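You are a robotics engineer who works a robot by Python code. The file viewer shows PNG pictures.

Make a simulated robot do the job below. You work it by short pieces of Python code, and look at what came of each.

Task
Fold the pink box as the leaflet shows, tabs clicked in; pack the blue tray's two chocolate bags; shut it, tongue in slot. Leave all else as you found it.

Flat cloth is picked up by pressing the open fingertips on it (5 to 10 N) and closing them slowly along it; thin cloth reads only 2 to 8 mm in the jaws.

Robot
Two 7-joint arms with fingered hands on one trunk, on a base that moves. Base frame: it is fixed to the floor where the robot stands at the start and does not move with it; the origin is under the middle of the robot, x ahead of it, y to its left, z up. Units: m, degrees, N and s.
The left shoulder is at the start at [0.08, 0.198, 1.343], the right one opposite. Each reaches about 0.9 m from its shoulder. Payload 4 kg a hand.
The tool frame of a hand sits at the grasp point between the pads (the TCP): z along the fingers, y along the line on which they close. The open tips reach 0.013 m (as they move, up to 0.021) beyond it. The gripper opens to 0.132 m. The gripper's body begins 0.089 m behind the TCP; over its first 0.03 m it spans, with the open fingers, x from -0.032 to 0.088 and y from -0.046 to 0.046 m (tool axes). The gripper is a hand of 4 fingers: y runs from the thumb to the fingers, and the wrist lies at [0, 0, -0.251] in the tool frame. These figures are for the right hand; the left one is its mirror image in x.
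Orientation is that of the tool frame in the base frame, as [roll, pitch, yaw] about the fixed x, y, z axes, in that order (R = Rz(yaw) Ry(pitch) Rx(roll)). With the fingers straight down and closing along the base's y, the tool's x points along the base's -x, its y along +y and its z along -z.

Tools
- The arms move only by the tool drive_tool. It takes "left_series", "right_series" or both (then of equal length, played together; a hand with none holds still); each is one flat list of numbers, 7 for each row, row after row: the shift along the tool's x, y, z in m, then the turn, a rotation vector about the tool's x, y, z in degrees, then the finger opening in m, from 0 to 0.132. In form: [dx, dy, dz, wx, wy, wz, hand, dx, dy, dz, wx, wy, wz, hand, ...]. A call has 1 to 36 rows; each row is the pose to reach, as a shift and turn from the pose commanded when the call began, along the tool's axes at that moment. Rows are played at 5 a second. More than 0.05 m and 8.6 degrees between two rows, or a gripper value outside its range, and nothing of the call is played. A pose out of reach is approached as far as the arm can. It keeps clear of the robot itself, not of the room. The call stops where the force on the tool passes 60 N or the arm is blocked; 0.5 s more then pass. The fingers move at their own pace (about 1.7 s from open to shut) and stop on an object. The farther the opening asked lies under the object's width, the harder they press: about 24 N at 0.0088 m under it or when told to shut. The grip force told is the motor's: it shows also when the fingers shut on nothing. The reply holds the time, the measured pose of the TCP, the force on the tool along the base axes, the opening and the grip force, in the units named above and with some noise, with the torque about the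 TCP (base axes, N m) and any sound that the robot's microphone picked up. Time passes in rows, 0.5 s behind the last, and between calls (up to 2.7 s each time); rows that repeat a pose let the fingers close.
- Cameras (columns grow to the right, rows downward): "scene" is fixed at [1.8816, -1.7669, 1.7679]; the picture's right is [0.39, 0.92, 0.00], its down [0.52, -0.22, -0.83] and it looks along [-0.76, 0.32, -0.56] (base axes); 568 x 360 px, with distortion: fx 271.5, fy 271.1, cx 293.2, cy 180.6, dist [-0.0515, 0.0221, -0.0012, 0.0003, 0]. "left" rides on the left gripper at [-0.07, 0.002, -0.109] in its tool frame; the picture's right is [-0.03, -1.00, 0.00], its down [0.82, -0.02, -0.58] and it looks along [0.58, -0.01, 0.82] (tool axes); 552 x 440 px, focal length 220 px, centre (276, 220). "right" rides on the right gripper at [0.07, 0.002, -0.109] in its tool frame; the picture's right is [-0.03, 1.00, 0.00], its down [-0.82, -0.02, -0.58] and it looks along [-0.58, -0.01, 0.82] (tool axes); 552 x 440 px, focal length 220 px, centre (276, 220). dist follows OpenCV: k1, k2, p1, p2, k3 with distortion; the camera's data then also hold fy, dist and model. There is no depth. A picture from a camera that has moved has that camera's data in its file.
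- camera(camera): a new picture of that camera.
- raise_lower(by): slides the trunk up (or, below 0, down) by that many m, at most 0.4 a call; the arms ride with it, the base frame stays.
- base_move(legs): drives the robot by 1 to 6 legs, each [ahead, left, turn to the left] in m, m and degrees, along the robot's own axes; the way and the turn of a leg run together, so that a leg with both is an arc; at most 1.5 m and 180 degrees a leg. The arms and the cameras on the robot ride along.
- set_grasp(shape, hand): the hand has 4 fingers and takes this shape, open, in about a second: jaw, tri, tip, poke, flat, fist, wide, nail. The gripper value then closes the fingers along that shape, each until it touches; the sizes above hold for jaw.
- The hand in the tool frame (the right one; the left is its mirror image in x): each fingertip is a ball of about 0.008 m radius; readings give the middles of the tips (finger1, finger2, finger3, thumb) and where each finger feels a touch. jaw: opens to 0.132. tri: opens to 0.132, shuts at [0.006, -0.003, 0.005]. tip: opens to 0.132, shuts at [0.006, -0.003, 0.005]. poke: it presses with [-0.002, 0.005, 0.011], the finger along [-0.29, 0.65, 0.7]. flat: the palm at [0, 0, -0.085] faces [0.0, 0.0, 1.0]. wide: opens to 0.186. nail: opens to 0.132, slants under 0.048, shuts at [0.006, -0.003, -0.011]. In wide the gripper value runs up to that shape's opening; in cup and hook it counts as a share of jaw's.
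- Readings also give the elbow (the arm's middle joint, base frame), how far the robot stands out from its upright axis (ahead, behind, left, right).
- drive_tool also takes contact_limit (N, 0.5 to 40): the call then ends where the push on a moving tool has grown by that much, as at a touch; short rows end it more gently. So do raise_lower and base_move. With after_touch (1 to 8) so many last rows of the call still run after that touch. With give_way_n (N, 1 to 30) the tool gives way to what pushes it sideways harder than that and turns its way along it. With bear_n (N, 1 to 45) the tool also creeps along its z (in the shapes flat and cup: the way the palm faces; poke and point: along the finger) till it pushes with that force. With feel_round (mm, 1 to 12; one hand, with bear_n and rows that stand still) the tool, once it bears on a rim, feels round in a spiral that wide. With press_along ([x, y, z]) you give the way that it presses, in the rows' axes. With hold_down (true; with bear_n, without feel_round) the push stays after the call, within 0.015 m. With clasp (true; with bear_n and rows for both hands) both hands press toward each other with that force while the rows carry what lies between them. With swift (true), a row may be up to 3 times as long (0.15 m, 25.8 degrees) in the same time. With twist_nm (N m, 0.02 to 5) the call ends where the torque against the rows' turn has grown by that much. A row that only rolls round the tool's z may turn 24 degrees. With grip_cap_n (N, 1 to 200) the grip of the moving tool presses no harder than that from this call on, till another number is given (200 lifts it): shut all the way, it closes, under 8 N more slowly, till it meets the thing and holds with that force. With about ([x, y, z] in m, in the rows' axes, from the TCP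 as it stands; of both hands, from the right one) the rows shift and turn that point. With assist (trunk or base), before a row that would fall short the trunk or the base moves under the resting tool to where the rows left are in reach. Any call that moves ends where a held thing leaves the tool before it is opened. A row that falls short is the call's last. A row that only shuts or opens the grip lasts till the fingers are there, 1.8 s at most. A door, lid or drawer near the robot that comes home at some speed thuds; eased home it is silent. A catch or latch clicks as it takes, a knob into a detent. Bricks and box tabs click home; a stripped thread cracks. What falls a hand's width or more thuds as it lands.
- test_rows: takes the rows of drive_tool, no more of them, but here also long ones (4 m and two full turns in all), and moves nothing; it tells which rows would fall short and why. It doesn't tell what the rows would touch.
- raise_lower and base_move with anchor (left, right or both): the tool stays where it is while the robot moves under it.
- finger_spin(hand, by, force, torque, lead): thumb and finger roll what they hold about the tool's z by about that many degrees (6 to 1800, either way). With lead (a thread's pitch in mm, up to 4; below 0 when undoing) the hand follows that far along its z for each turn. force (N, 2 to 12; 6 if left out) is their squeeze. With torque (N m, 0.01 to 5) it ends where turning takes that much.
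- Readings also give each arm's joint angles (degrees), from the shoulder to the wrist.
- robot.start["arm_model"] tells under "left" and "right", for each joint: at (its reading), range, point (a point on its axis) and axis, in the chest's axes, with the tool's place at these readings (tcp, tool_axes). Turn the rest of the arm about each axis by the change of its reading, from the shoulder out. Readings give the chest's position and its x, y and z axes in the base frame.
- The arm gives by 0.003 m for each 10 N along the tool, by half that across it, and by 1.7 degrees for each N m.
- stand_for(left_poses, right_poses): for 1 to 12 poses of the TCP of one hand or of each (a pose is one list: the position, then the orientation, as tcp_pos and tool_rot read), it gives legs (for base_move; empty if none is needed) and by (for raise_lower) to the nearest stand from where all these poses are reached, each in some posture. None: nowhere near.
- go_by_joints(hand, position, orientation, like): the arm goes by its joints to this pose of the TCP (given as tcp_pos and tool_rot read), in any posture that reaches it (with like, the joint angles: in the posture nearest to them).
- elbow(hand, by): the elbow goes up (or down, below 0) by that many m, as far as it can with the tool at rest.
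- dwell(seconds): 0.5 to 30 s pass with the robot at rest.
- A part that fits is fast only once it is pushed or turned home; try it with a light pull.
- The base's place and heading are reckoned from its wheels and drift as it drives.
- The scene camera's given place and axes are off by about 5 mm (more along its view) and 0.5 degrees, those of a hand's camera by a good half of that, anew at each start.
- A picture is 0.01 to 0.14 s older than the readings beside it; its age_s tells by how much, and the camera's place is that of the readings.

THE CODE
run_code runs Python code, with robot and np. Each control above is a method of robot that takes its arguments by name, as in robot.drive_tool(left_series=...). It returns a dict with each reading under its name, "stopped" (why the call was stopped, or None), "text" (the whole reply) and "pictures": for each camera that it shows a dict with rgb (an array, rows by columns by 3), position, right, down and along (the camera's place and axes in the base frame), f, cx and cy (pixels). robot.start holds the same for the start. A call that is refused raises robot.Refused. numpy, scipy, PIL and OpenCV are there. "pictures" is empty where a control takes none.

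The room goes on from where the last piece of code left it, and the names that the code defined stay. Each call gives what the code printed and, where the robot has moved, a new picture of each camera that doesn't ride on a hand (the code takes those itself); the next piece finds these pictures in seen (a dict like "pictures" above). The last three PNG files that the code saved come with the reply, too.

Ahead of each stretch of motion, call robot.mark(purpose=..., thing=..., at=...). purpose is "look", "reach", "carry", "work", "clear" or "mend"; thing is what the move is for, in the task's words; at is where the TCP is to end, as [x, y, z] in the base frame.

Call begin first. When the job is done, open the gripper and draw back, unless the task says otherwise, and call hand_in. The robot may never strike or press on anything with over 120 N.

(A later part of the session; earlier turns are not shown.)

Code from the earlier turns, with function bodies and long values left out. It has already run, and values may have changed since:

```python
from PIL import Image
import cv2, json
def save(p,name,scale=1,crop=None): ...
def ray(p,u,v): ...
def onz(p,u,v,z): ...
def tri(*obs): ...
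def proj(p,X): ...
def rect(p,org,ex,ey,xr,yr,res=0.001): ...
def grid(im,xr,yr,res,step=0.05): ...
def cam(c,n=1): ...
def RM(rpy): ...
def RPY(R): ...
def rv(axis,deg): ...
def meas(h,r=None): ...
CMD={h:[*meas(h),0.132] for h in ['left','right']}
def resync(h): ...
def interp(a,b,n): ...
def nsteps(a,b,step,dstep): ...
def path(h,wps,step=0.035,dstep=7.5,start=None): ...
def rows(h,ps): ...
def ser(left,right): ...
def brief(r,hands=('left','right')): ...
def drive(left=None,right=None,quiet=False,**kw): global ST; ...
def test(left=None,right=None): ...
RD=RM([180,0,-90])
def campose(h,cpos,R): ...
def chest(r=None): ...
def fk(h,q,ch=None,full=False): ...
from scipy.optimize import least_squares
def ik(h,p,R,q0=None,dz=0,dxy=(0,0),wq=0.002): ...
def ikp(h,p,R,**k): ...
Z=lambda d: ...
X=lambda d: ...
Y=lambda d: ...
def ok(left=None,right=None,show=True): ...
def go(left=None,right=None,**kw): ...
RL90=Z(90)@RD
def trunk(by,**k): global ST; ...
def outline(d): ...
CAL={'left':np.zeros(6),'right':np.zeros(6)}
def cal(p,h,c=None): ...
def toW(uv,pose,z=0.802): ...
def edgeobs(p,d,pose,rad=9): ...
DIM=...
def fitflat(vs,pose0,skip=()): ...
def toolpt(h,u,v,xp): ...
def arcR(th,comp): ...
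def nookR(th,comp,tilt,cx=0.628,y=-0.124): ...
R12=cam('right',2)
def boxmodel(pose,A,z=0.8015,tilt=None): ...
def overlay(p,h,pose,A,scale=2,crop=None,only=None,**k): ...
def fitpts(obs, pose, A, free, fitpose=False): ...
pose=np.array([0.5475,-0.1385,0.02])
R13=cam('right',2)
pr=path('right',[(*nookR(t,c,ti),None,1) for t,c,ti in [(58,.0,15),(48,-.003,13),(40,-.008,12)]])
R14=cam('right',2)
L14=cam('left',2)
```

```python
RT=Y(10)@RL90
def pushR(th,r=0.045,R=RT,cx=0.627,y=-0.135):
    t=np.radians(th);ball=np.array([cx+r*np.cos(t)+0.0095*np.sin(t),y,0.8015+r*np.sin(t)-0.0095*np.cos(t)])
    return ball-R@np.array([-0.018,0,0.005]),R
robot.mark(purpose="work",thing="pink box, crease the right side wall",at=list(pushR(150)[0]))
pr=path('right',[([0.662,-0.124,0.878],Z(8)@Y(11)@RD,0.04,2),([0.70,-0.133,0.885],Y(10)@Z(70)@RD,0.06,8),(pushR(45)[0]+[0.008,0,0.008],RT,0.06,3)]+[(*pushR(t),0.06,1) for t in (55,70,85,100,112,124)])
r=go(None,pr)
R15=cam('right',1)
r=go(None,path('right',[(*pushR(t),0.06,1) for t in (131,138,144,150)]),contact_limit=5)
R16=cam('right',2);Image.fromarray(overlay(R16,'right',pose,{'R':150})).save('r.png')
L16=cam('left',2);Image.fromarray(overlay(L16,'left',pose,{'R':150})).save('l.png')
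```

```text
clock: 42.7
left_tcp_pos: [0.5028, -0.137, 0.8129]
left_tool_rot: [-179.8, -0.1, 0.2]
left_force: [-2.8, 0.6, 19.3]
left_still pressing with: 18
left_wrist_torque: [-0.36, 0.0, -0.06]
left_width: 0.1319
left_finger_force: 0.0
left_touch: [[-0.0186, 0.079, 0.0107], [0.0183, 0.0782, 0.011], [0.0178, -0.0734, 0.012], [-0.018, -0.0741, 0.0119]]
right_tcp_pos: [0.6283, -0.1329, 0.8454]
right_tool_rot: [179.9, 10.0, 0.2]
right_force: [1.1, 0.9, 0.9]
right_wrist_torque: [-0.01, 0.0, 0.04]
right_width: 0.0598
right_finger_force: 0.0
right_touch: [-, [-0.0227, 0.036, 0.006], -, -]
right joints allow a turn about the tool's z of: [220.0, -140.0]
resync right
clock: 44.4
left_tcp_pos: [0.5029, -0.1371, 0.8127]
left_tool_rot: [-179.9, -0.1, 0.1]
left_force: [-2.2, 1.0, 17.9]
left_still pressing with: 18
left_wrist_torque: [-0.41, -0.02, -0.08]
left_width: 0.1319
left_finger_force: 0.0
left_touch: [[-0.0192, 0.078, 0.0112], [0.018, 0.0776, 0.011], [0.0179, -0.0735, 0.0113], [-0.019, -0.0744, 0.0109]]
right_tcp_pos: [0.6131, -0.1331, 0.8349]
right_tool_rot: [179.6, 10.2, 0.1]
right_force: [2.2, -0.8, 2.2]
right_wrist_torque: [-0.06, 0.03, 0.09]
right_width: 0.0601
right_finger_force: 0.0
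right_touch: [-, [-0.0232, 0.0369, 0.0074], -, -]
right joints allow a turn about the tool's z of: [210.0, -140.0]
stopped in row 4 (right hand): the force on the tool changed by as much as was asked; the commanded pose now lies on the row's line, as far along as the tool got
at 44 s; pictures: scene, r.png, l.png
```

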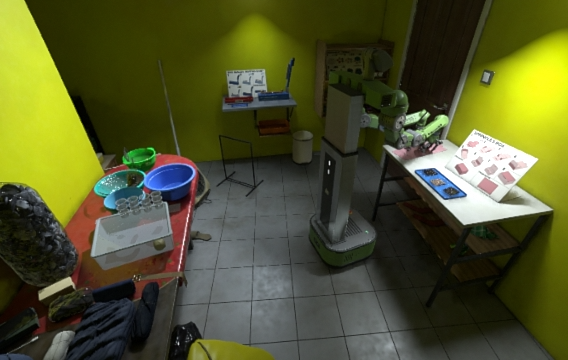

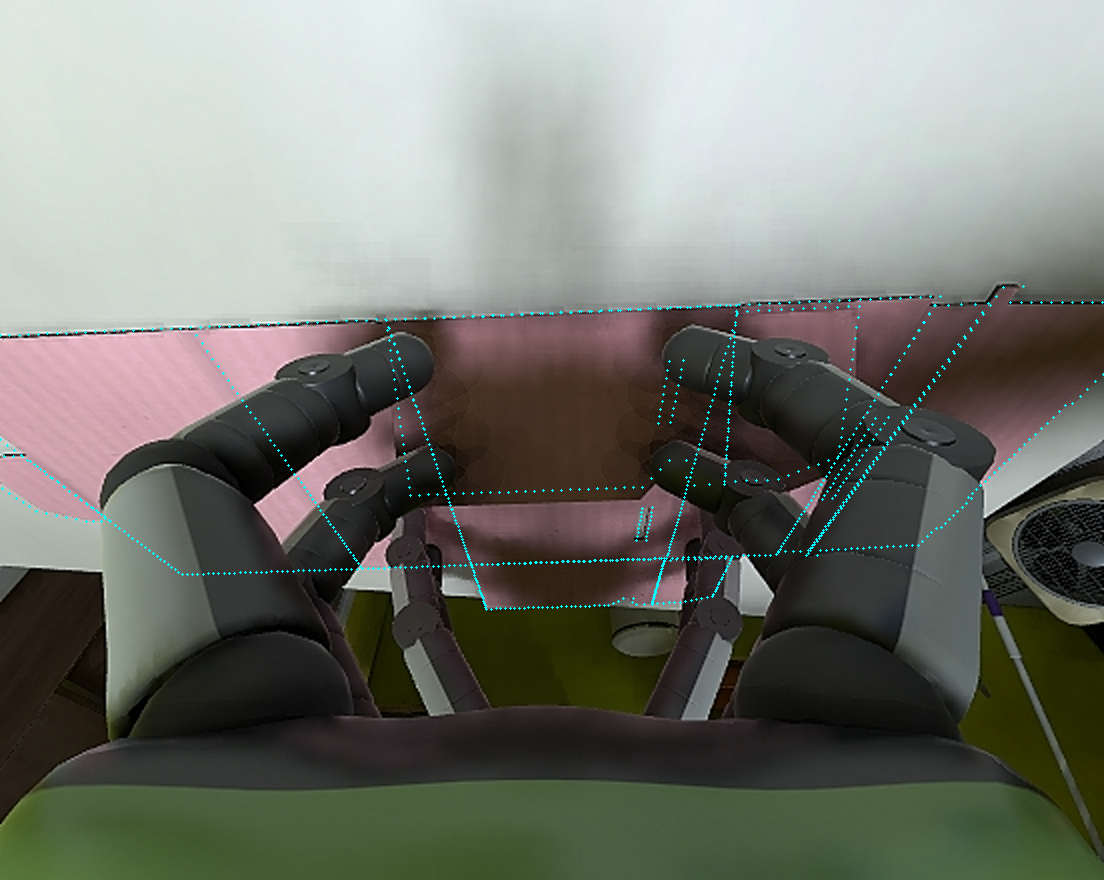

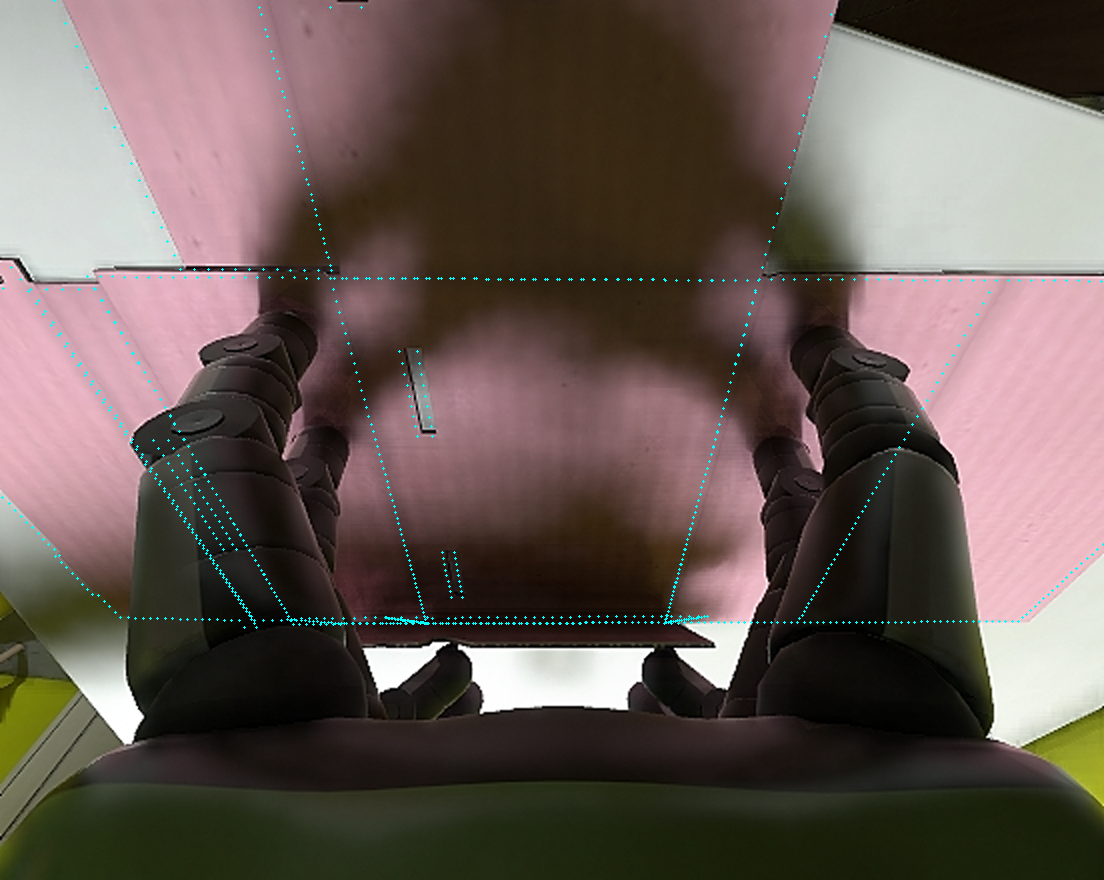

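```python
print(fitpts([(L16,'left','R',1,714,645)],pose,{'R':145},['R']))
robot.mark(purpose="clear",thing="pink box, right side wall",at=[0.645,-0.137,0.885])
pr=path('right',[(*pushR(130),0.06,1),(*pushR(110,0.052),0.06,1),(*pushR(92,0.064),0.07,1),([0.65,-0.138,0.885],Y(4)@RL90,0.10,2)])
r=go(None,pr)
R17=cam('right',2);Image.fromarray(overlay(R17,'right',pose,{'R':90})).save('r.png')
L17=cam('left',2);Image.fromarray(overlay(L17,'left',pose,{'R':90})).save('l.png')
```

```text
({'R': np.float64(141.2)}, array([ 0.5475, -0.1385,  0.02  ]), array([-1.9,  0.2]))
clock: 46.0
left_tcp_pos: [0.5029, -0.1372, 0.8127]
left_tool_rot: [-179.9, -0.1, 0.1]
left_force: [-1.7, 1.0, 19.0]
left_still pressing with: 18
left_wrist_torque: [-0.46, 0.02, -0.05]
left_width: 0.132
left_finger_force: 0.0
left_touch: [[-0.0193, 0.0782, 0.011], [0.0186, 0.0781, 0.0113], [0.0181, -0.0738, 0.0105], [-0.0179, -0.0739, 0.011]]
right_tcp_pos: [0.648, -0.1384, 0.8854]
right_tool_rot: [-179.3, 4.1, -0.2]
right_force: [0.4, 0.6, -0.9]
right_wrist_torque: [0.02, -0.02, -0.04]
right_width: 0.0967
right_finger_force: 0.1
right joints allow a turn about the tool's z of: [230.0, -140.0]
at 46 s; pictures: scene, r.png, l.png
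```

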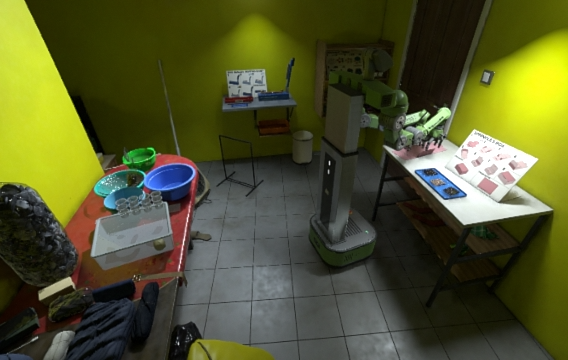

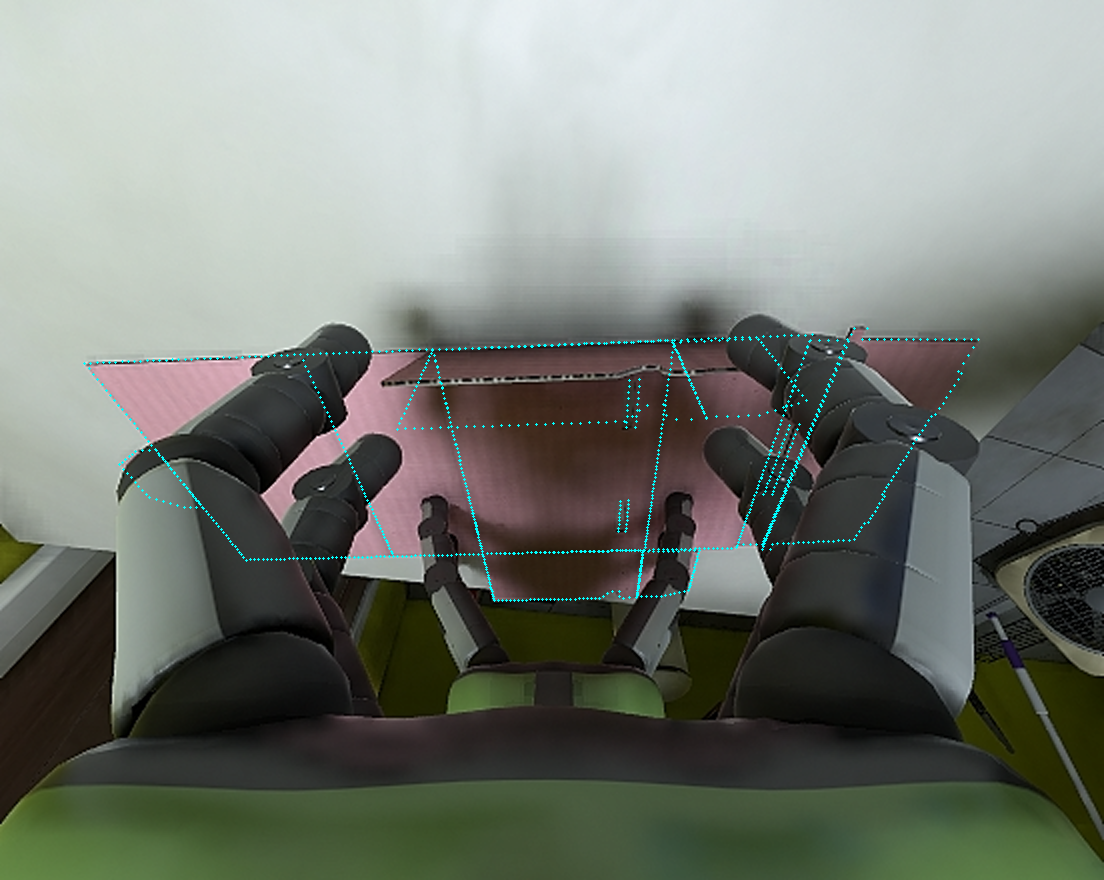

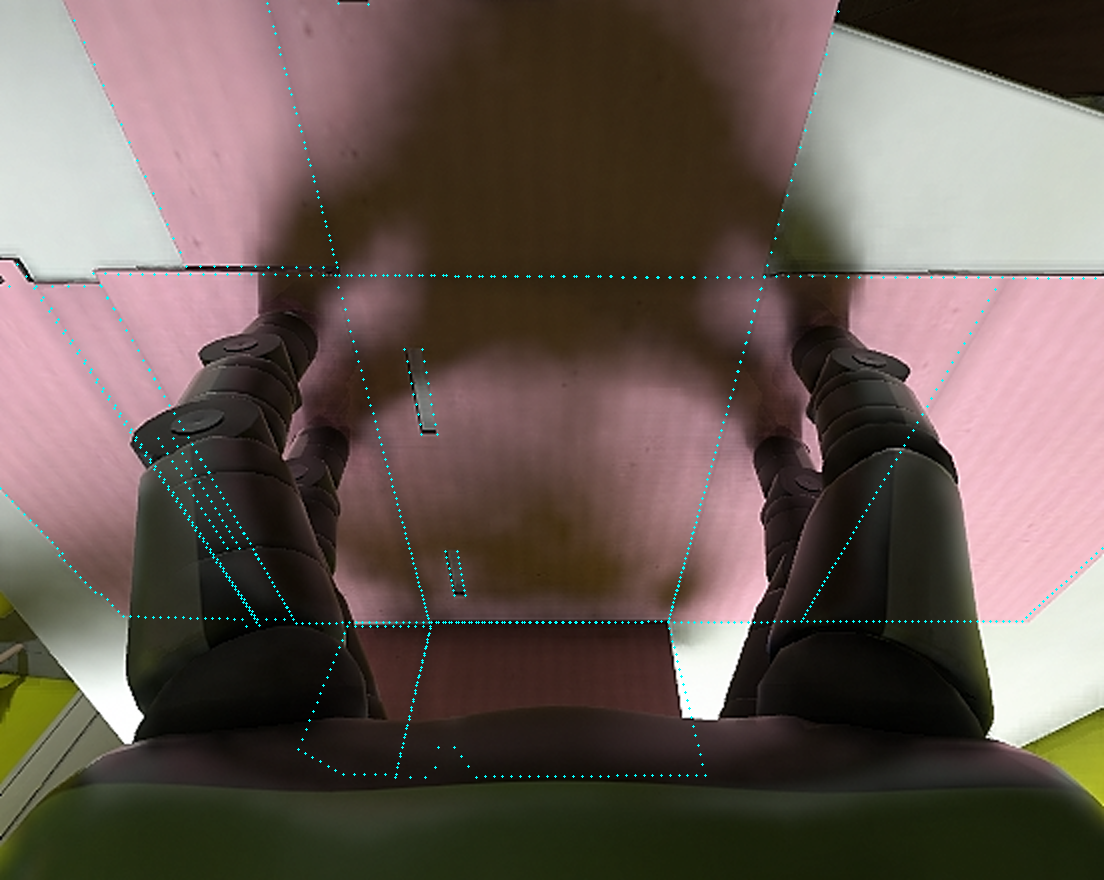

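```python
print(fitpts([(R17,'right','R',1,382,384),(R17,'right','R',2,621,375)],pose,{'R':75},['R']))
print(fitpts([(R14,'right','R',1,558,539),(R14,'right','R',2,545,296)],pose,{'R':60},['R']))
```

```text
({'R': np.float64(73.1)}, array([ 0.5475, -0.1385,  0.02  ]), array([ 1.4, -0.1,  2.7, -0.1]))
({'R': np.float64(59.1)}, array([ 0.5475, -0.1385,  0.02  ]), array([-0.1,  2.5, -0.1, -2.9]))
at 46 s; pictures: none, as the robot has not moved
```

```python
robot.mark(purpose="work",thing="pink box, slide the left wall over the table's edge",at=[0.477,-0.167,0.813])
resync('left');CMD['left'][1]=RL90.copy();p=CMD['left'][0].copy()
r=drive(left=path('left',[(p+[-0.027,-0.03,0],RL90,0.132,4),(None,None,None,1)]),bear_n=8)
L18=cam('left',2);R18=cam('right',2)
pose=np.array([0.521,-0.168,0.02])
print(fitflat([('left',L18)],pose,skip=(0,1,2)),fitflat([('right',R18)],pose,skip=(0,1,2)))
Image.fromarray(overlay(R18,'right',pose,{'R':73})).save('r.png')
Image.fromarray(overlay(L18,'left',pose,{'R':73})).save('l.png')
```

```text
resync left
clock: 47.5
left_tcp_pos: [0.4769, -0.1675, 0.8139]
left_tool_rot: [-179.9, -0.2, 0.2]
left_force: [2.9, 2.1, 8.5]
left_wrist_torque: [-0.17, 0.01, -0.03]
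left_width: 0.1307
left_finger_force: 0.1
left_touch: [[-0.0193, 0.0769, 0.0124], [0.0175, 0.0732, 0.0114], [0.0181, -0.0729, 0.0122], [-0.0185, -0.0741, 0.0115]]
right_tcp_pos: [0.6494, -0.1383, 0.8853]
right_tool_rot: [-179.4, 4.1, -0.2]
right_force: [-0.5, 0.5, -1.3]
right_wrist_torque: [-0.02, 0.01, -0.02]
right_width: 0.0986
right_finger_force: 0.0
left joints allow a turn about the tool's z of: [140.0, -220.0]
Traceback (most recent call last):
  File "code30", line 7, in <module>
    print(fitflat([('left',L18)],pose,skip=(0,1,2)),fitflat([('right',R18)],pose,skip=(0,1,2)))
                                                    ~~~~~~~^^^^^^^^^^^^^^^^^^^^^^^^^^^^^^^^^^^
  File "code18", line 13, in fitflat
    s=least_squares(f,pz,loss='soft_l1',x_scale=0.002);pz=s.x
  File "code18", line 12, in f
    return np.concatenate(res)
           ~~~~~~~~~~~~~~^^^^^
ValueError: need at least one array to concatenate
at 48 s; pictures: scene
```

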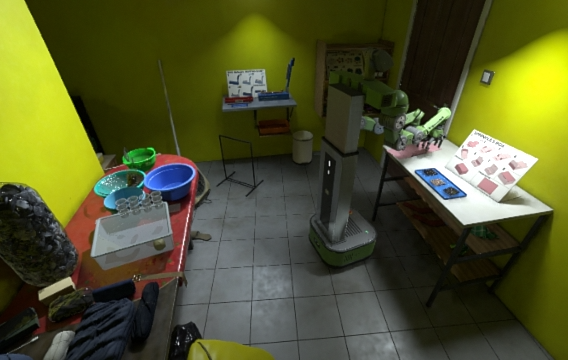

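```python
Image.fromarray(overlay(R18,'right',pose,{'R':73})).save('r.png')
Image.fromarray(overlay(L18,'left',pose,{'R':73})).save('l.png')
```

```text
at 48 s; pictures: r.png, l.png
```

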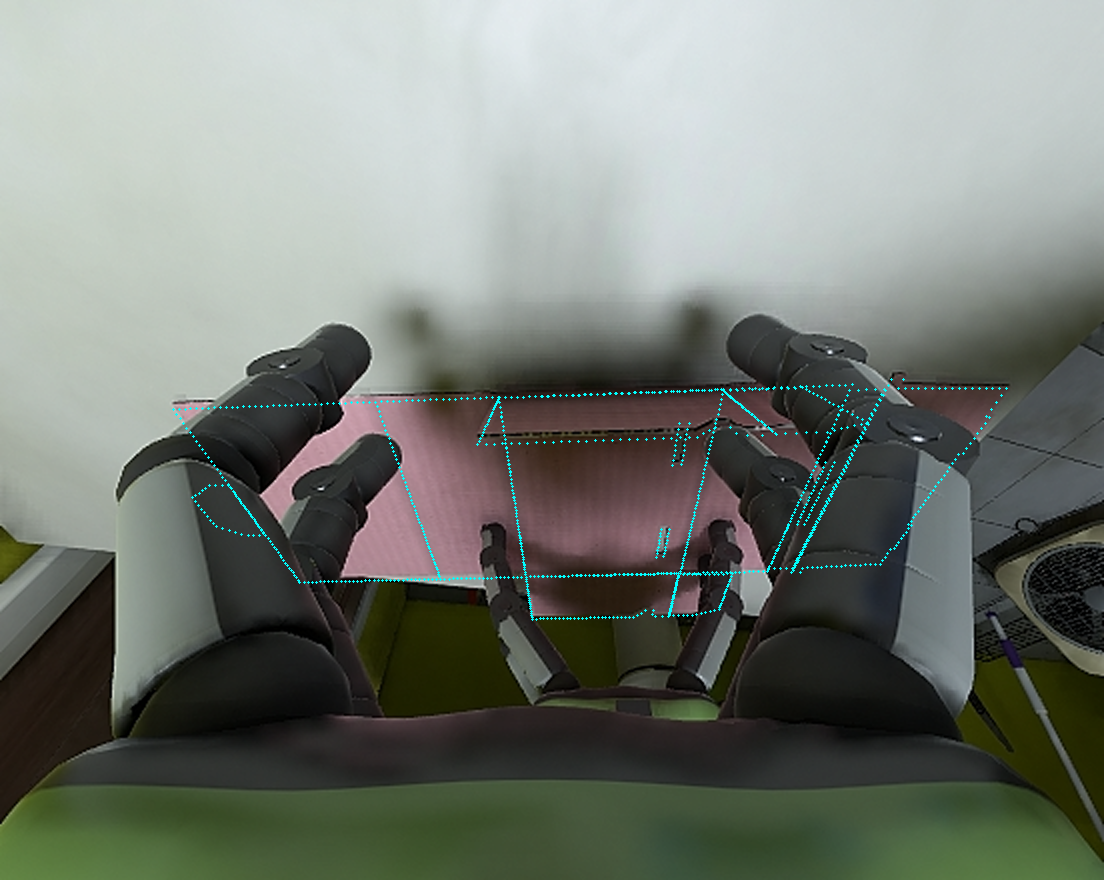

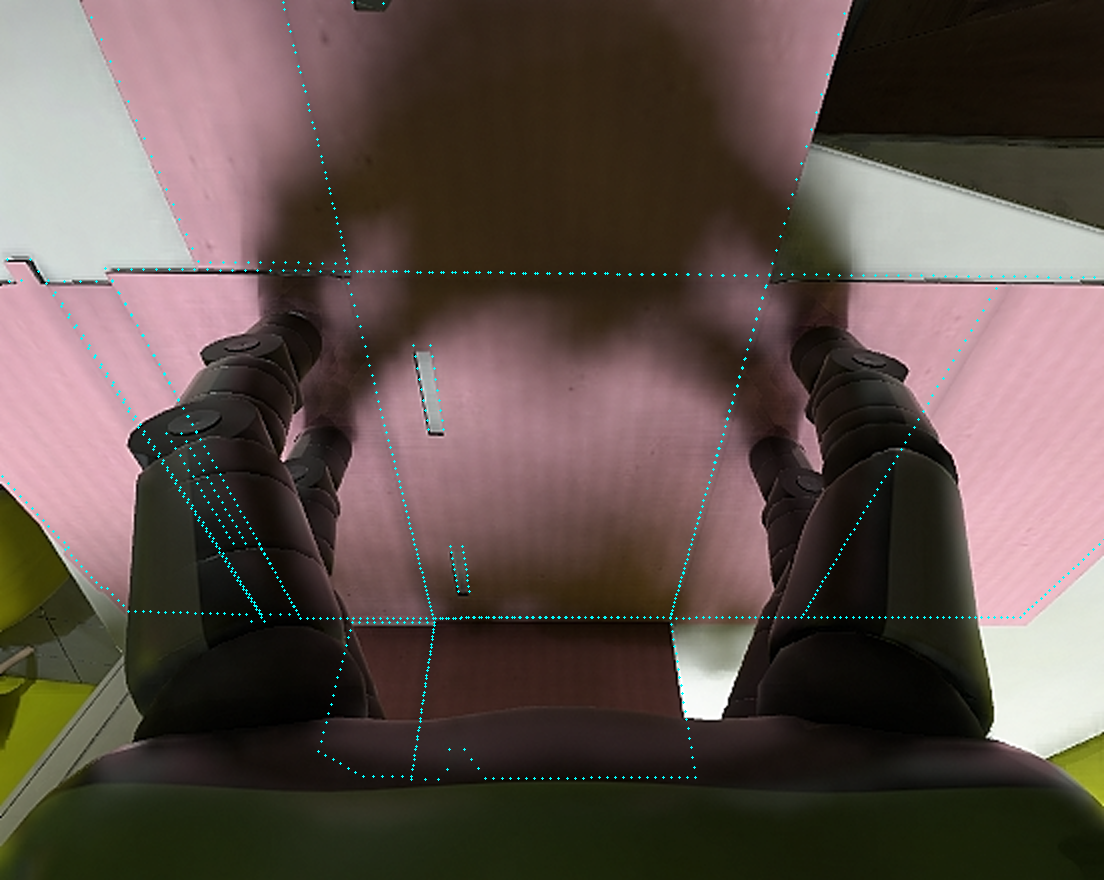

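```python
pose=np.array([0.523,-0.168,0.018])
CXL=pose[0]-DIM['W']/2
def wallL(th,s,tilt,intf=0.,y=-0.153):
    t=np.radians(th);a=np.radians(tilt);R=Y(-tilt)@RL90
    d=np.array([-np.cos(t),0,np.sin(t)]);C=np.array([CXL,y,0.8012])
    if th<90-tilt:
        B=C+(0.061-intf)*d+s*np.array([np.sin(a),0,-np.cos(a)])-0.008*np.array([np.cos(a),0,np.sin(a)])
    else:
        B=C+(0.061-s)*d+0.009*np.array([-np.sin(t),0,-np.cos(t)])
    return B-R@np.array([0.018,0,0.005]),R
p1,R1_=wallL(0,0.009,22,-0.007);print(p1)
robot.mark(purpose="reach",thing="pink box, left side wall",at=list(p1))
resync('left')
pl=path('left',[([0.472,-0.167,0.83],RL90,0.125,1),([0.41,-0.158,0.842],Y(-12)@RL90,0.06,3),(p1+[-0.004,0,0.04],R1_,0.025,3),(p1,R1_,0.025,4)])
pr=path('right',[([0.645,-0.142,0.885],Y(3)@RL90,0.12,1),([0.569,-0.168,0.88],RL90,0.132,4),([0.569,-0.168,0.817],RL90,0.132,5)])
r=go(pl,pr)
robot.mark(purpose="work",thing="pink box, hold it down",at=[0.569,-0.168,0.813])
r=drive(right=path('right',[(None,None,None,4)]),bear_n=12,hold_down=True)
print(r['left_fingertips'],r['left_joint angles'])
L19=cam('left',2);R19=cam('right',2)
Image.fromarray(overlay(R19,'right',pose,{'R':73})).save('r.png')
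Image.fromarray(overlay(L19,'left',pose,{'R':73})).save('l.png')
```

```text
[ 0.3526 -0.153   0.7878]
clock: 50.9
left_tcp_pos: [0.3523, -0.1547, 0.7836]
left_tool_rot: [-179.9, -21.5, 0.1]
left_force: [-0.5, 0.5, -0.2]
left_wrist_torque: [-0.01, 0.01, -0.02]
left_width: 0.0258
left_finger_force: 0.1
right_tcp_pos: [0.5696, -0.1668, 0.8177]
right_tool_rot: [-179.7, -0.2, -0.3]
right_force: [0.5, 0.5, -0.9]
right_wrist_torque: [0.01, 0.0, -0.01]
right_width: 0.1313
right_finger_force: 0.0
left joints allow a turn about the tool's z of: [120.0, -230.0]
right joints allow a turn about the tool's z of: [210.0, -150.0]
resync right
clock: 52.2
left_tcp_pos: [0.3525, -0.1556, 0.7849]
left_tool_rot: [-179.8, -21.4, 0.0]
left_force: [-0.3, 0.1, -0.1]
left_mean force: [-0.1, 0.02, -0.12]
left_wrist_torque: [-0.02, 0.0, -0.01]
left_width: 0.0258
left_finger_force: 0.1
right_tcp_pos: [0.5678, -0.1649, 0.8132]
right_tool_rot: [-179.8, -0.1, -0.2]
right_force: [0.9, -1.4, 12.4]
right_mean force: [0.9, -0.41, 8.72]
right_still pressing with: 12
right_wrist_torque: [-0.17, 0.01, 0.01]
right_width: 0.1318
right_finger_force: 0.1
right_touch: [[0.0178, 0.075, 0.0111], [-0.0178, 0.076, 0.0104], [-0.0185, -0.0734, 0.0109], [0.0176, -0.074, 0.0114]]
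right joints allow a turn about the tool's z of: [200.0, -150.0]
[[-0.018, 0.0202, 0.0051], [0.0187, 0.0197, 0.0044], [0.0181, -0.0205, 0.0046], [-0.0177, -0.0217, 0.0048]] [11.8, 22.3, 34.3, 44.4, 153.7, 131.6, -55.2]
at 52 s; pictures: scene, r.png, l.png
```

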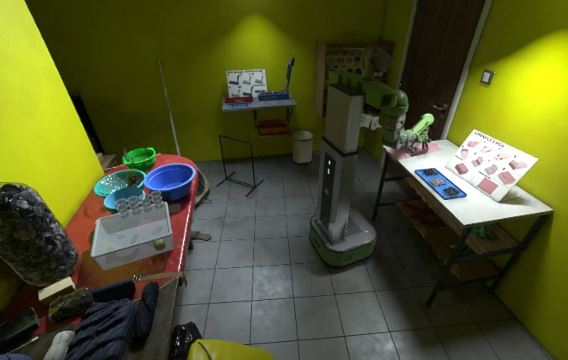

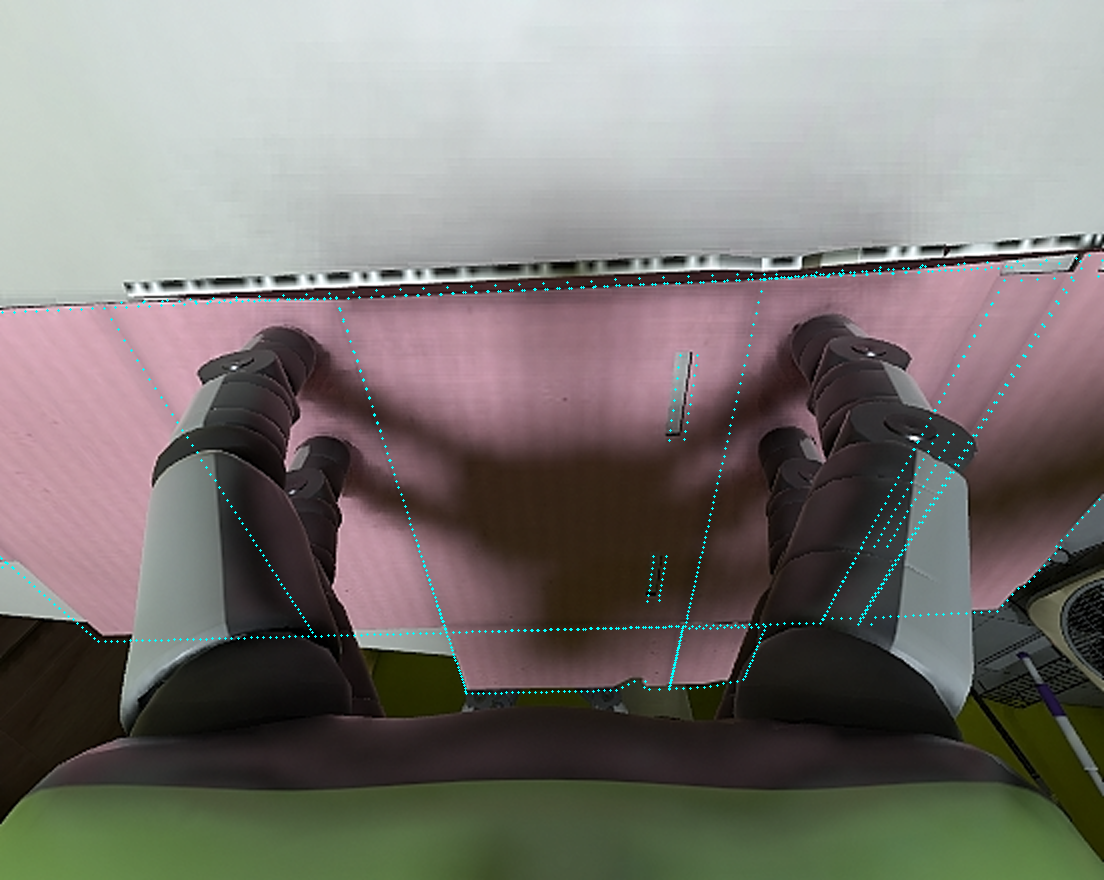

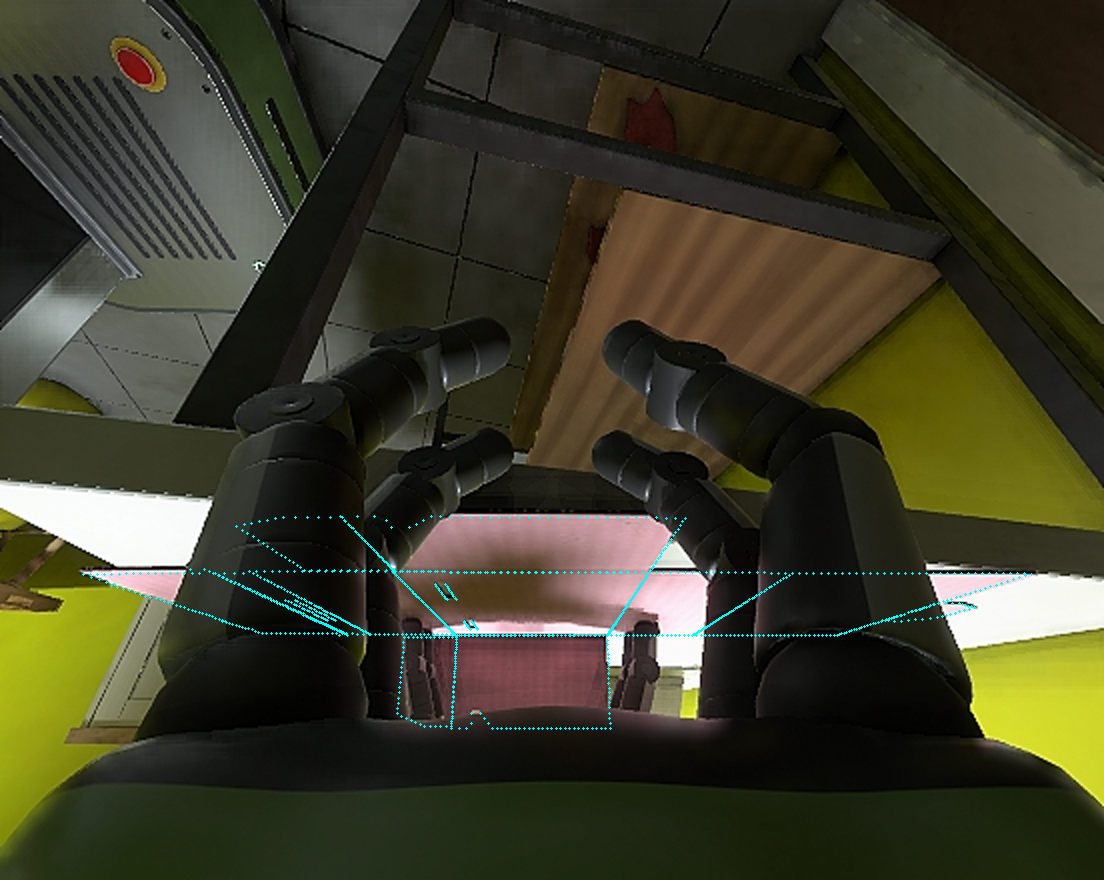

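```python
resync('left')
robot.mark(purpose="work",thing="pink box, fold the left side wall",at=list(wallL(140,0.014,20)[0]))
pl=path('left',[(*wallL(t,s,22,i),0.025,1) for t,s,i in [(0,.011,-.002),(1,.011,.002),(6,.011,.0025),(14,.011,.0025),(24,.011,.002),(35,.011,.001),(48,.012,0),(60,.013,0),(72,.014,0),(86,.014,0),(100,.014,0),(114,.014,0),(126,.014,0)]])
r=go(pl,None)
L20=cam('left',1);Image.fromarray(overlay(L20,'left',pose,{'R':71,'L':126})).save('l.png')
R20=cam('right',1);Image.fromarray(overlay(R20,'right',pose,{'R':71,'L':126})).save('r.png')
```

```text
clock: 56.0
left_tcp_pos: [0.4457, -0.1519, 0.8428]
left_tool_rot: [179.8, -22.5, -0.1]
left_force: [-0.4, -0.8, 0.2]
left_wrist_torque: [0.04, -0.01, -0.01]
left_width: 0.0253
left_finger_force: 0.0
left_touch: [-, -, [0.023, -0.019, 0.0149], -]
right_tcp_pos: [0.5676, -0.165, 0.8136]
right_tool_rot: [180.0, -0.1, -0.1]
right_force: [0.6, -0.3, 12.0]
right_still pressing with: 12
right_wrist_torque: [-0.41, -0.05, -0.01]
right_width: 0.1305
right_finger_force: 0.1
right_touch: [[0.0174, 0.0753, 0.0105], [-0.0179, 0.0738, 0.0111], [-0.018, -0.0744, 0.0123], [0.0182, -0.0743, 0.0114]]
left joints allow a turn about the tool's z of: [130.0, -230.0]
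at 56 s; pictures: scene, l.png, r.png
```

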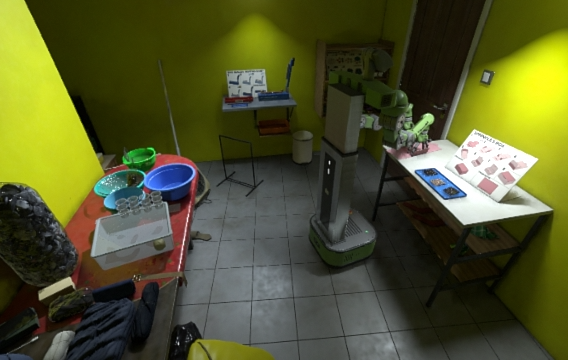

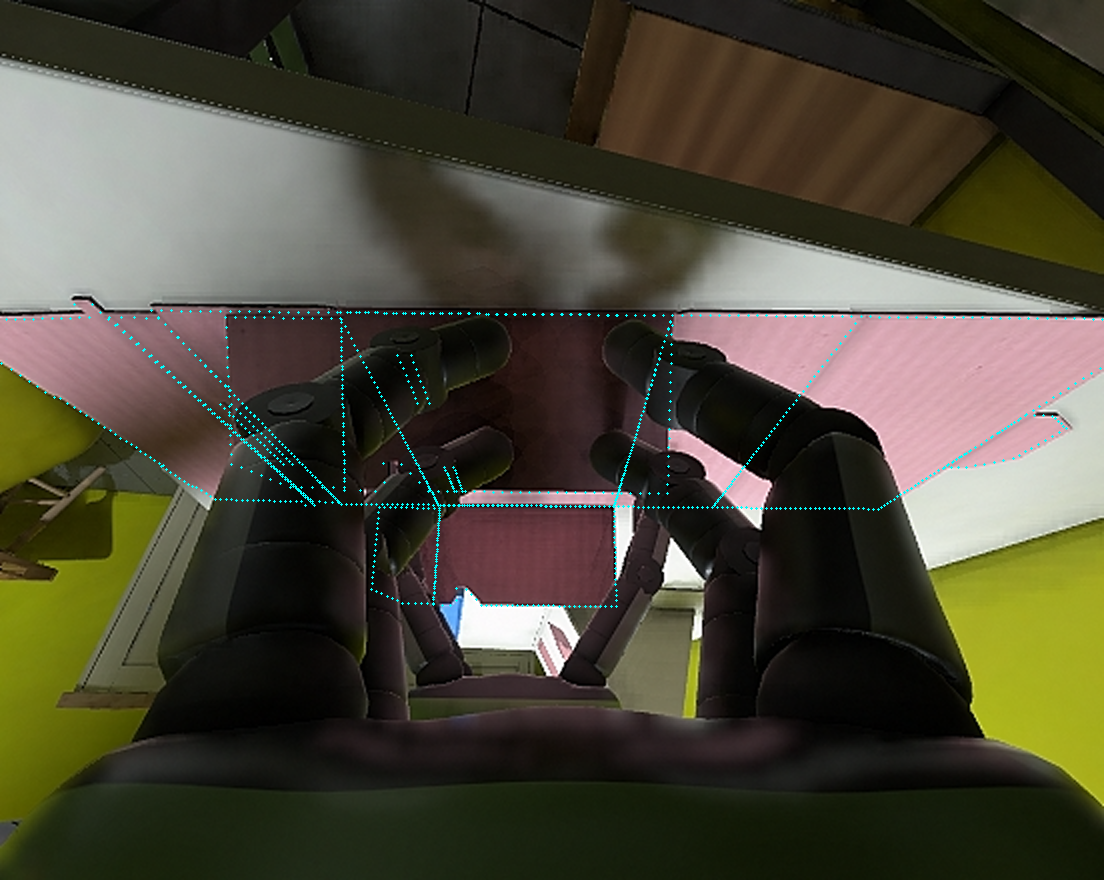

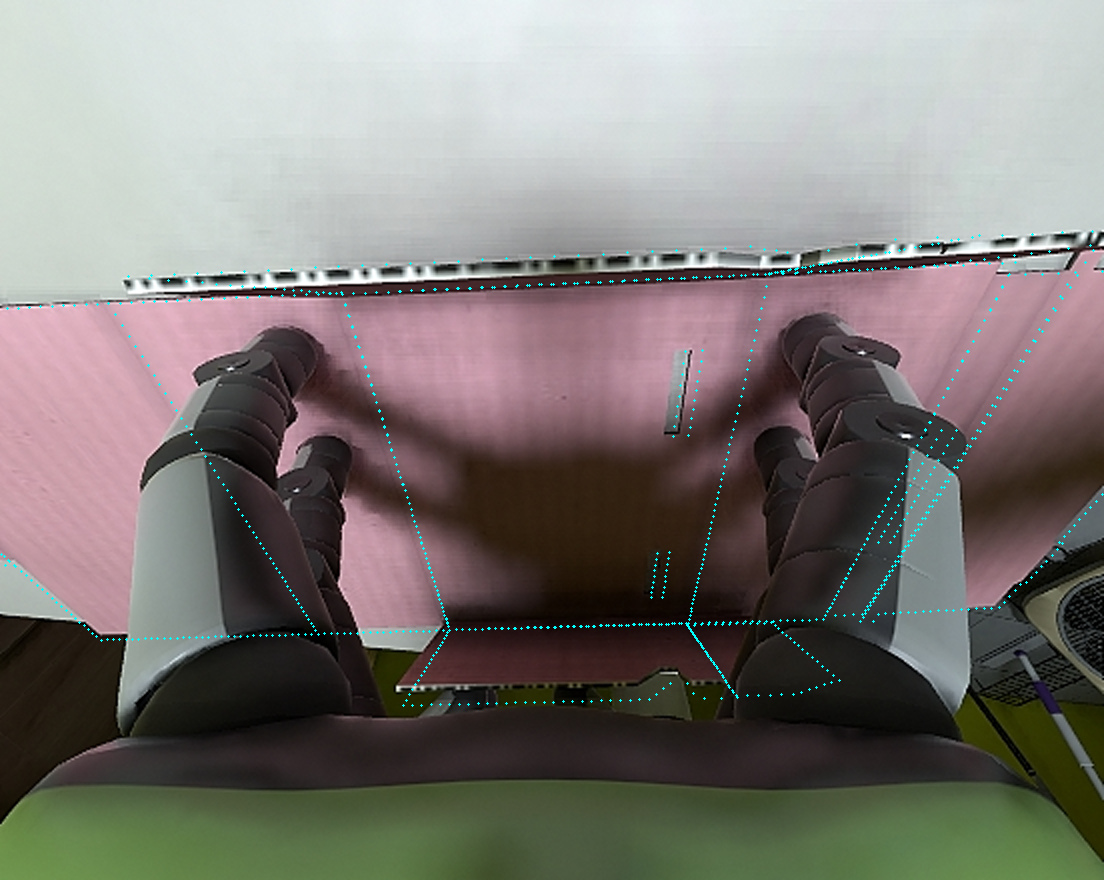

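```python
r=go(path('left',[(*wallL(t,.014,22),0.025,1) for t in (132,138,143)]),None,contact_limit=4)
L21=cam('left',1);R21=cam('right',1)
def earL(phi,h=0.02,r=0.027,wall=72,off=0.0095,tilt=17):
    w=np.radians(wall);f=np.radians(phi);R=Y(-tilt)@RL90
    a=np.array([np.sin(w),0,np.cos(w)]);c=np.array([-np.cos(w),0,np.sin(w)]);b=np.array([0,-1.,0])
    C=toW([-DIM['W']/2,-DIM['D']/2+0.001],pose,0.8012)[0]
    B=C+h*c+r*(np.sin(f)*a+np.cos(f)*b)+off*(-np.cos(f)*a+np.sin(f)*b)
    return B-R@np.array([-0.018,0.074,0.005]),R
pe,Re=earL(0,0.078,off=0.018);print(pe)
robot.mark(purpose="reach",thing="pink box, left ear",at=list(pe))
pl=path('left',[(*wallL(122,.012,22),0.025,1),(*wallL(98,.006,22),0.025,1),(wallL(72,.0,22)[0]+[-0.004,-0.01,0.016],Y(-21)@RL90,0.05,2),(pe+[0,0,0.002],Re,0.132,7),(pe,Re,0.132,1)])
r=go(pl,None)
L22=cam('left',2);R22=cam('right',1)
Image.fromarray(overlay(R21,'right',pose,{'R':71,'L':141})).save('r.png')
Image.fromarray(overlay(L22,'left',pose,{'R':71,'L':72})).save('l.png')
```

```text
resync left
clock: 57.4
left_tcp_pos: [0.4537, -0.1519, 0.8382]
left_tool_rot: [179.9, -22.5, -0.1]
left_force: [-2.2, 0.6, 1.4]
left_wrist_torque: [0.03, -0.05, 0.03]
left_width: 0.0254
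left_finger_force: 0.0
left_touch: [-, -, [0.0234, -0.0205, 0.0151], -]
right_tcp_pos: [0.5675, -0.165, 0.8137]
right_tool_rot: [-179.8, -0.1, -0.1]
right_force: [0.6, -0.8, 12.6]
right_still pressing with: 12
right_wrist_torque: [-0.18, 0.0, 0.01]
right_width: 0.1318
right_finger_force: 0.1
right_touch: [[0.0181, 0.0743, 0.0107], [-0.0184, 0.0746, 0.0117], [-0.0172, -0.0738, 0.0122], [0.0182, -0.0741, 0.0118]]
left joints allow a turn about the tool's z of: [130.0, -220.0]
stopped in row 3 (left hand): the force on the tool changed by as much as was asked; the commanded pose now lies on the row's line, as far along as the tool got
[ 0.4188 -0.1782  0.8799]
clock: 60.3
left_tcp_pos: [0.4202, -0.1781, 0.8782]
left_tool_rot: [179.8, -17.0, 0.0]
left_force: [-0.2, 0.7, 0.4]
left_wrist_torque: [0.01, 0.01, -0.01]
left_width: 0.1199
left_finger_force: 0.1
right_tcp_pos: [0.5675, -0.1648, 0.8135]
right_tool_rot: [-179.9, -0.1, -0.2]
right_force: [0.7, -0.6, 11.5]
right_still pressing with: 12
right_wrist_torque: [-0.29, -0.07, 0.0]
right_width: 0.1305
right_finger_force: 0.0
right_touch: [[0.0181, 0.0747, 0.011], [-0.0171, 0.0729, 0.0113], [-0.0189, -0.0738, 0.0106], [0.0177, -0.0742, 0.0121]]
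left joints allow a turn about the tool's z of: [120.0, -240.0]
at 60 s; pictures: scene, r.png, l.png
```

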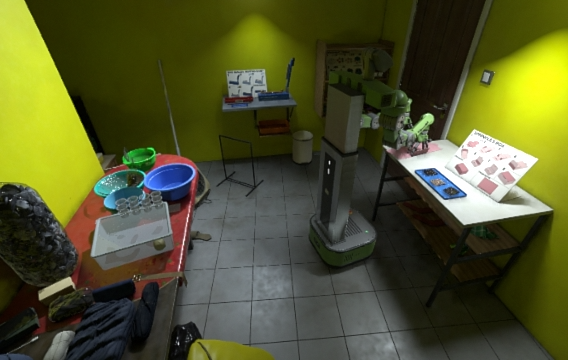

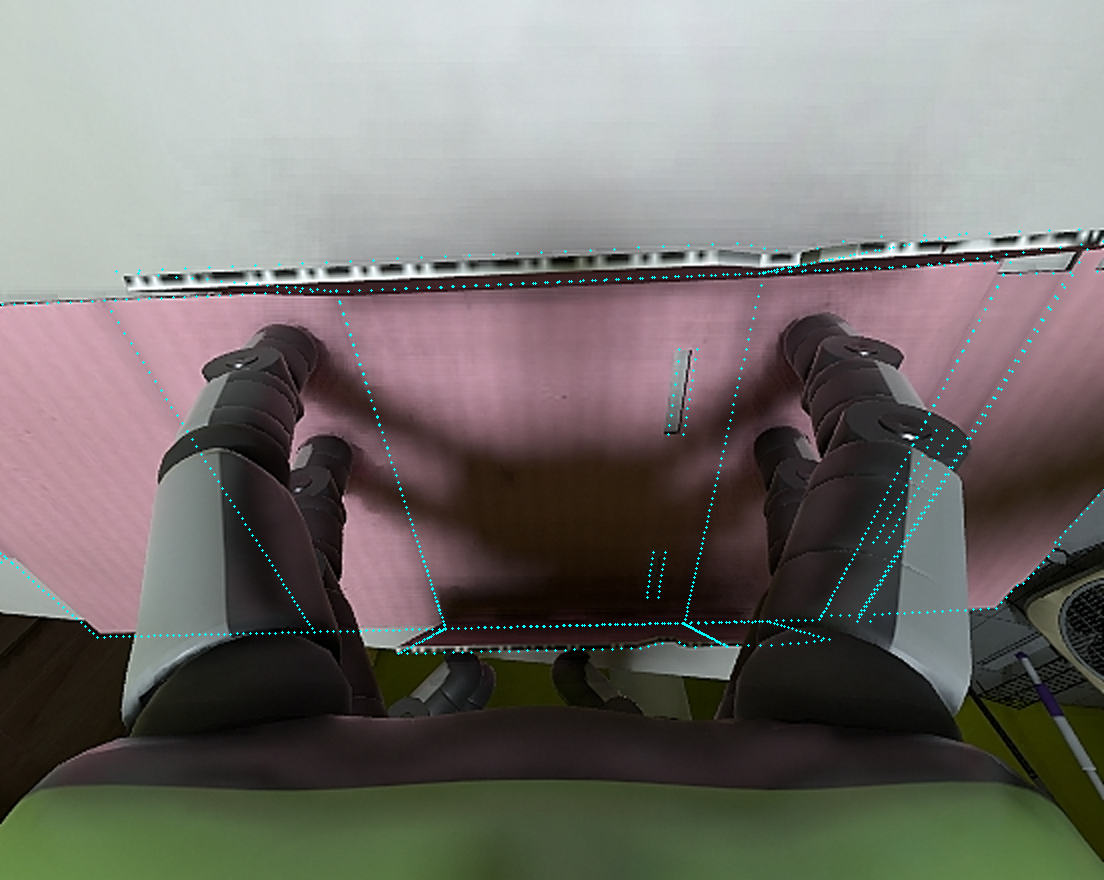

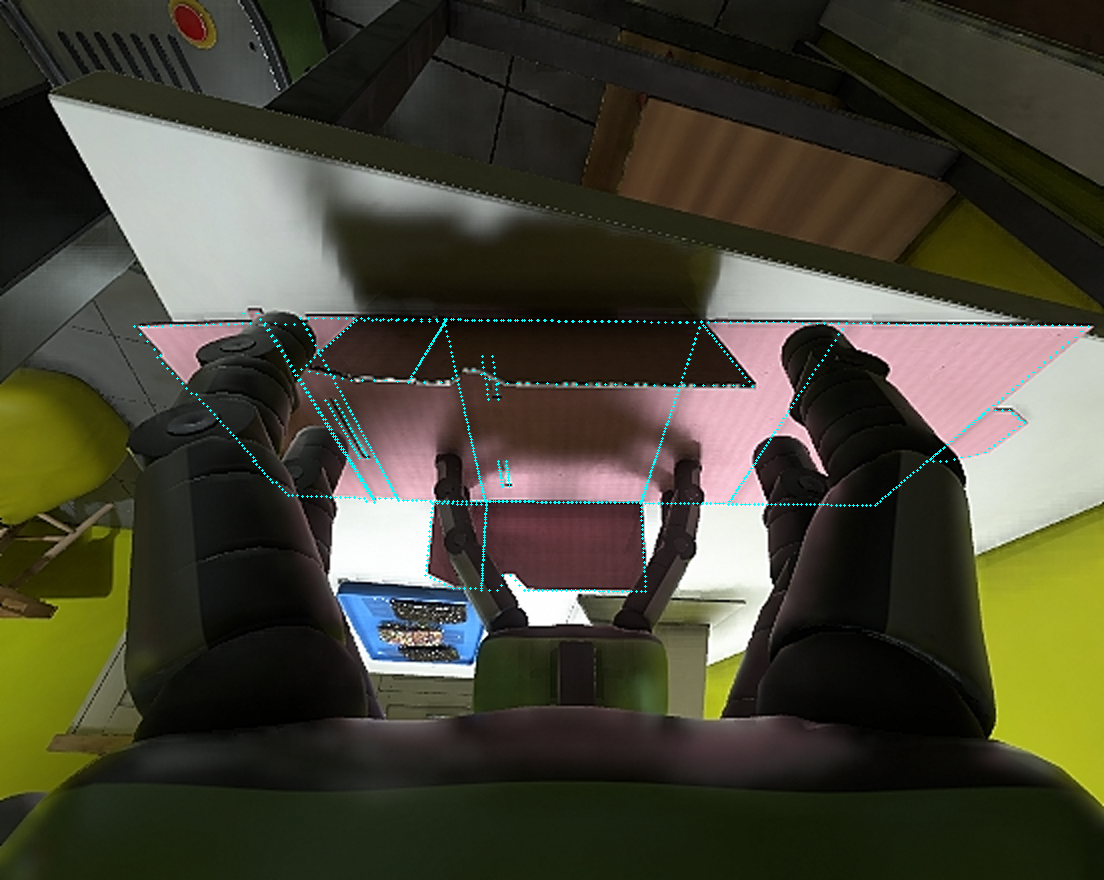

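```python
def earP(side,phi,h=0.02,r=0.027,wall=72,off=0.0095,tilt=17):
    s=-1 if side=='L' else 1
    w=np.radians(wall);f=np.radians(phi);R=Y(s*tilt)@RL90
    a=np.array([-s*np.sin(w),0,np.cos(w)]);c=np.array([s*np.cos(w),0,np.sin(w)]);b=np.array([0,-1.,0])
    C=toW([s*DIM['W']/2,-DIM['D']/2+0.001],pose,0.8012)[0]
    B=C+h*c+r*(np.sin(f)*a+np.cos(f)*b)+off*(-np.cos(f)*a+np.sin(f)*b)
    return B-R@np.array([s*0.018,-0.074,0.005]),R
pe,Re=earP('L',0,0.078,off=0.018);print(pe)
robot.mark(purpose="reach",thing="pink box, left ear",at=list(earP('L',0,0.022,off=0.017)[0]))
pl=path('left',[(pe,Re,0.132,5),(*earP('L',0,0.022,off=0.017),0.132,3)])
pl2=path('left',[(*earP('L',f),0.132,1) for f in (5,25,45,65,85,100,115,128)],start=pl[-1])
assert ok(pl+pl2)
r=drive(pl,None)
L23=cam('left',1)
Image.fromarray(overlay(L23,'left',pose,{'R':71,'L':72})).save('l0.png')
assert abs(np.array(r['left_force'])).max()<2.5
robot.mark(purpose="work",thing="pink box, fold the left ear in",at=list(pl2[-1][0]))
r=drive(pl2,None)
L24=cam('left',2);R24=cam('right',1)
Image.fromarray(overlay(R24,'right',pose,{'R':71,'L':65,'eL':128})).save('r.png')
Image.fromarray(overlay(L24,'left',pose,{'R':71,'L':65,'eL':128})).save('l.png')
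```

```text
[ 0.4188 -0.3262  0.8799]
clock: 62.5
left_tcp_pos: [0.4378, -0.3253, 0.8259]
left_tool_rot: [180.0, -16.9, -0.1]
left_force: [0.6, -0.6, 0.1]
left_wrist_torque: [-0.01, -0.03, 0.02]
left_width: 0.1303
left_finger_force: 0.0
right_tcp_pos: [0.5675, -0.1647, 0.8137]
right_tool_rot: [-179.9, 0.0, -0.2]
right_force: [-0.7, 0.2, 12.3]
right_still pressing with: 12
right_wrist_torque: [-0.31, -0.01, -0.01]
right_width: 0.1318
right_finger_force: 0.0
right_touch: [[0.0184, 0.0741, 0.0109], [-0.0178, 0.0734, 0.0111], [-0.018, -0.0742, 0.0121], [0.0185, -0.0743, 0.0124]]
left joints allow a turn about the tool's z of: [120.0, -230.0]
clock: 64.6
left_tcp_pos: [0.4788, -0.2906, 0.8365]
left_tool_rot: [180.0, -16.9, 0.0]
left_force: [-0.4, -0.6, -0.2]
left_wrist_torque: [0.01, 0.01, -0.01]
left_width: 0.1314
left_finger_force: 0.0
left_touch: [-, -, -, [-0.0227, -0.0828, 0.0018]]
right_tcp_pos: [0.5675, -0.1645, 0.8136]
right_tool_rot: [-179.9, 0.0, -0.1]
right_force: [0.8, 0.7, 11.3]
right_still pressing with: 12
right_wrist_torque: [-0.37, -0.05, 0.01]
right_width: 0.1309
right_finger_force: 0.1
right_touch: [[0.018, 0.0741, 0.0108], [-0.0181, 0.0742, 0.0105], [-0.018, -0.0735, 0.0118], [0.0181, -0.0743, 0.0114]]
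left joints allow a turn about the tool's z of: [130.0, -230.0]
at 65 s; pictures: scene, l0.png, r.png, l.png
```

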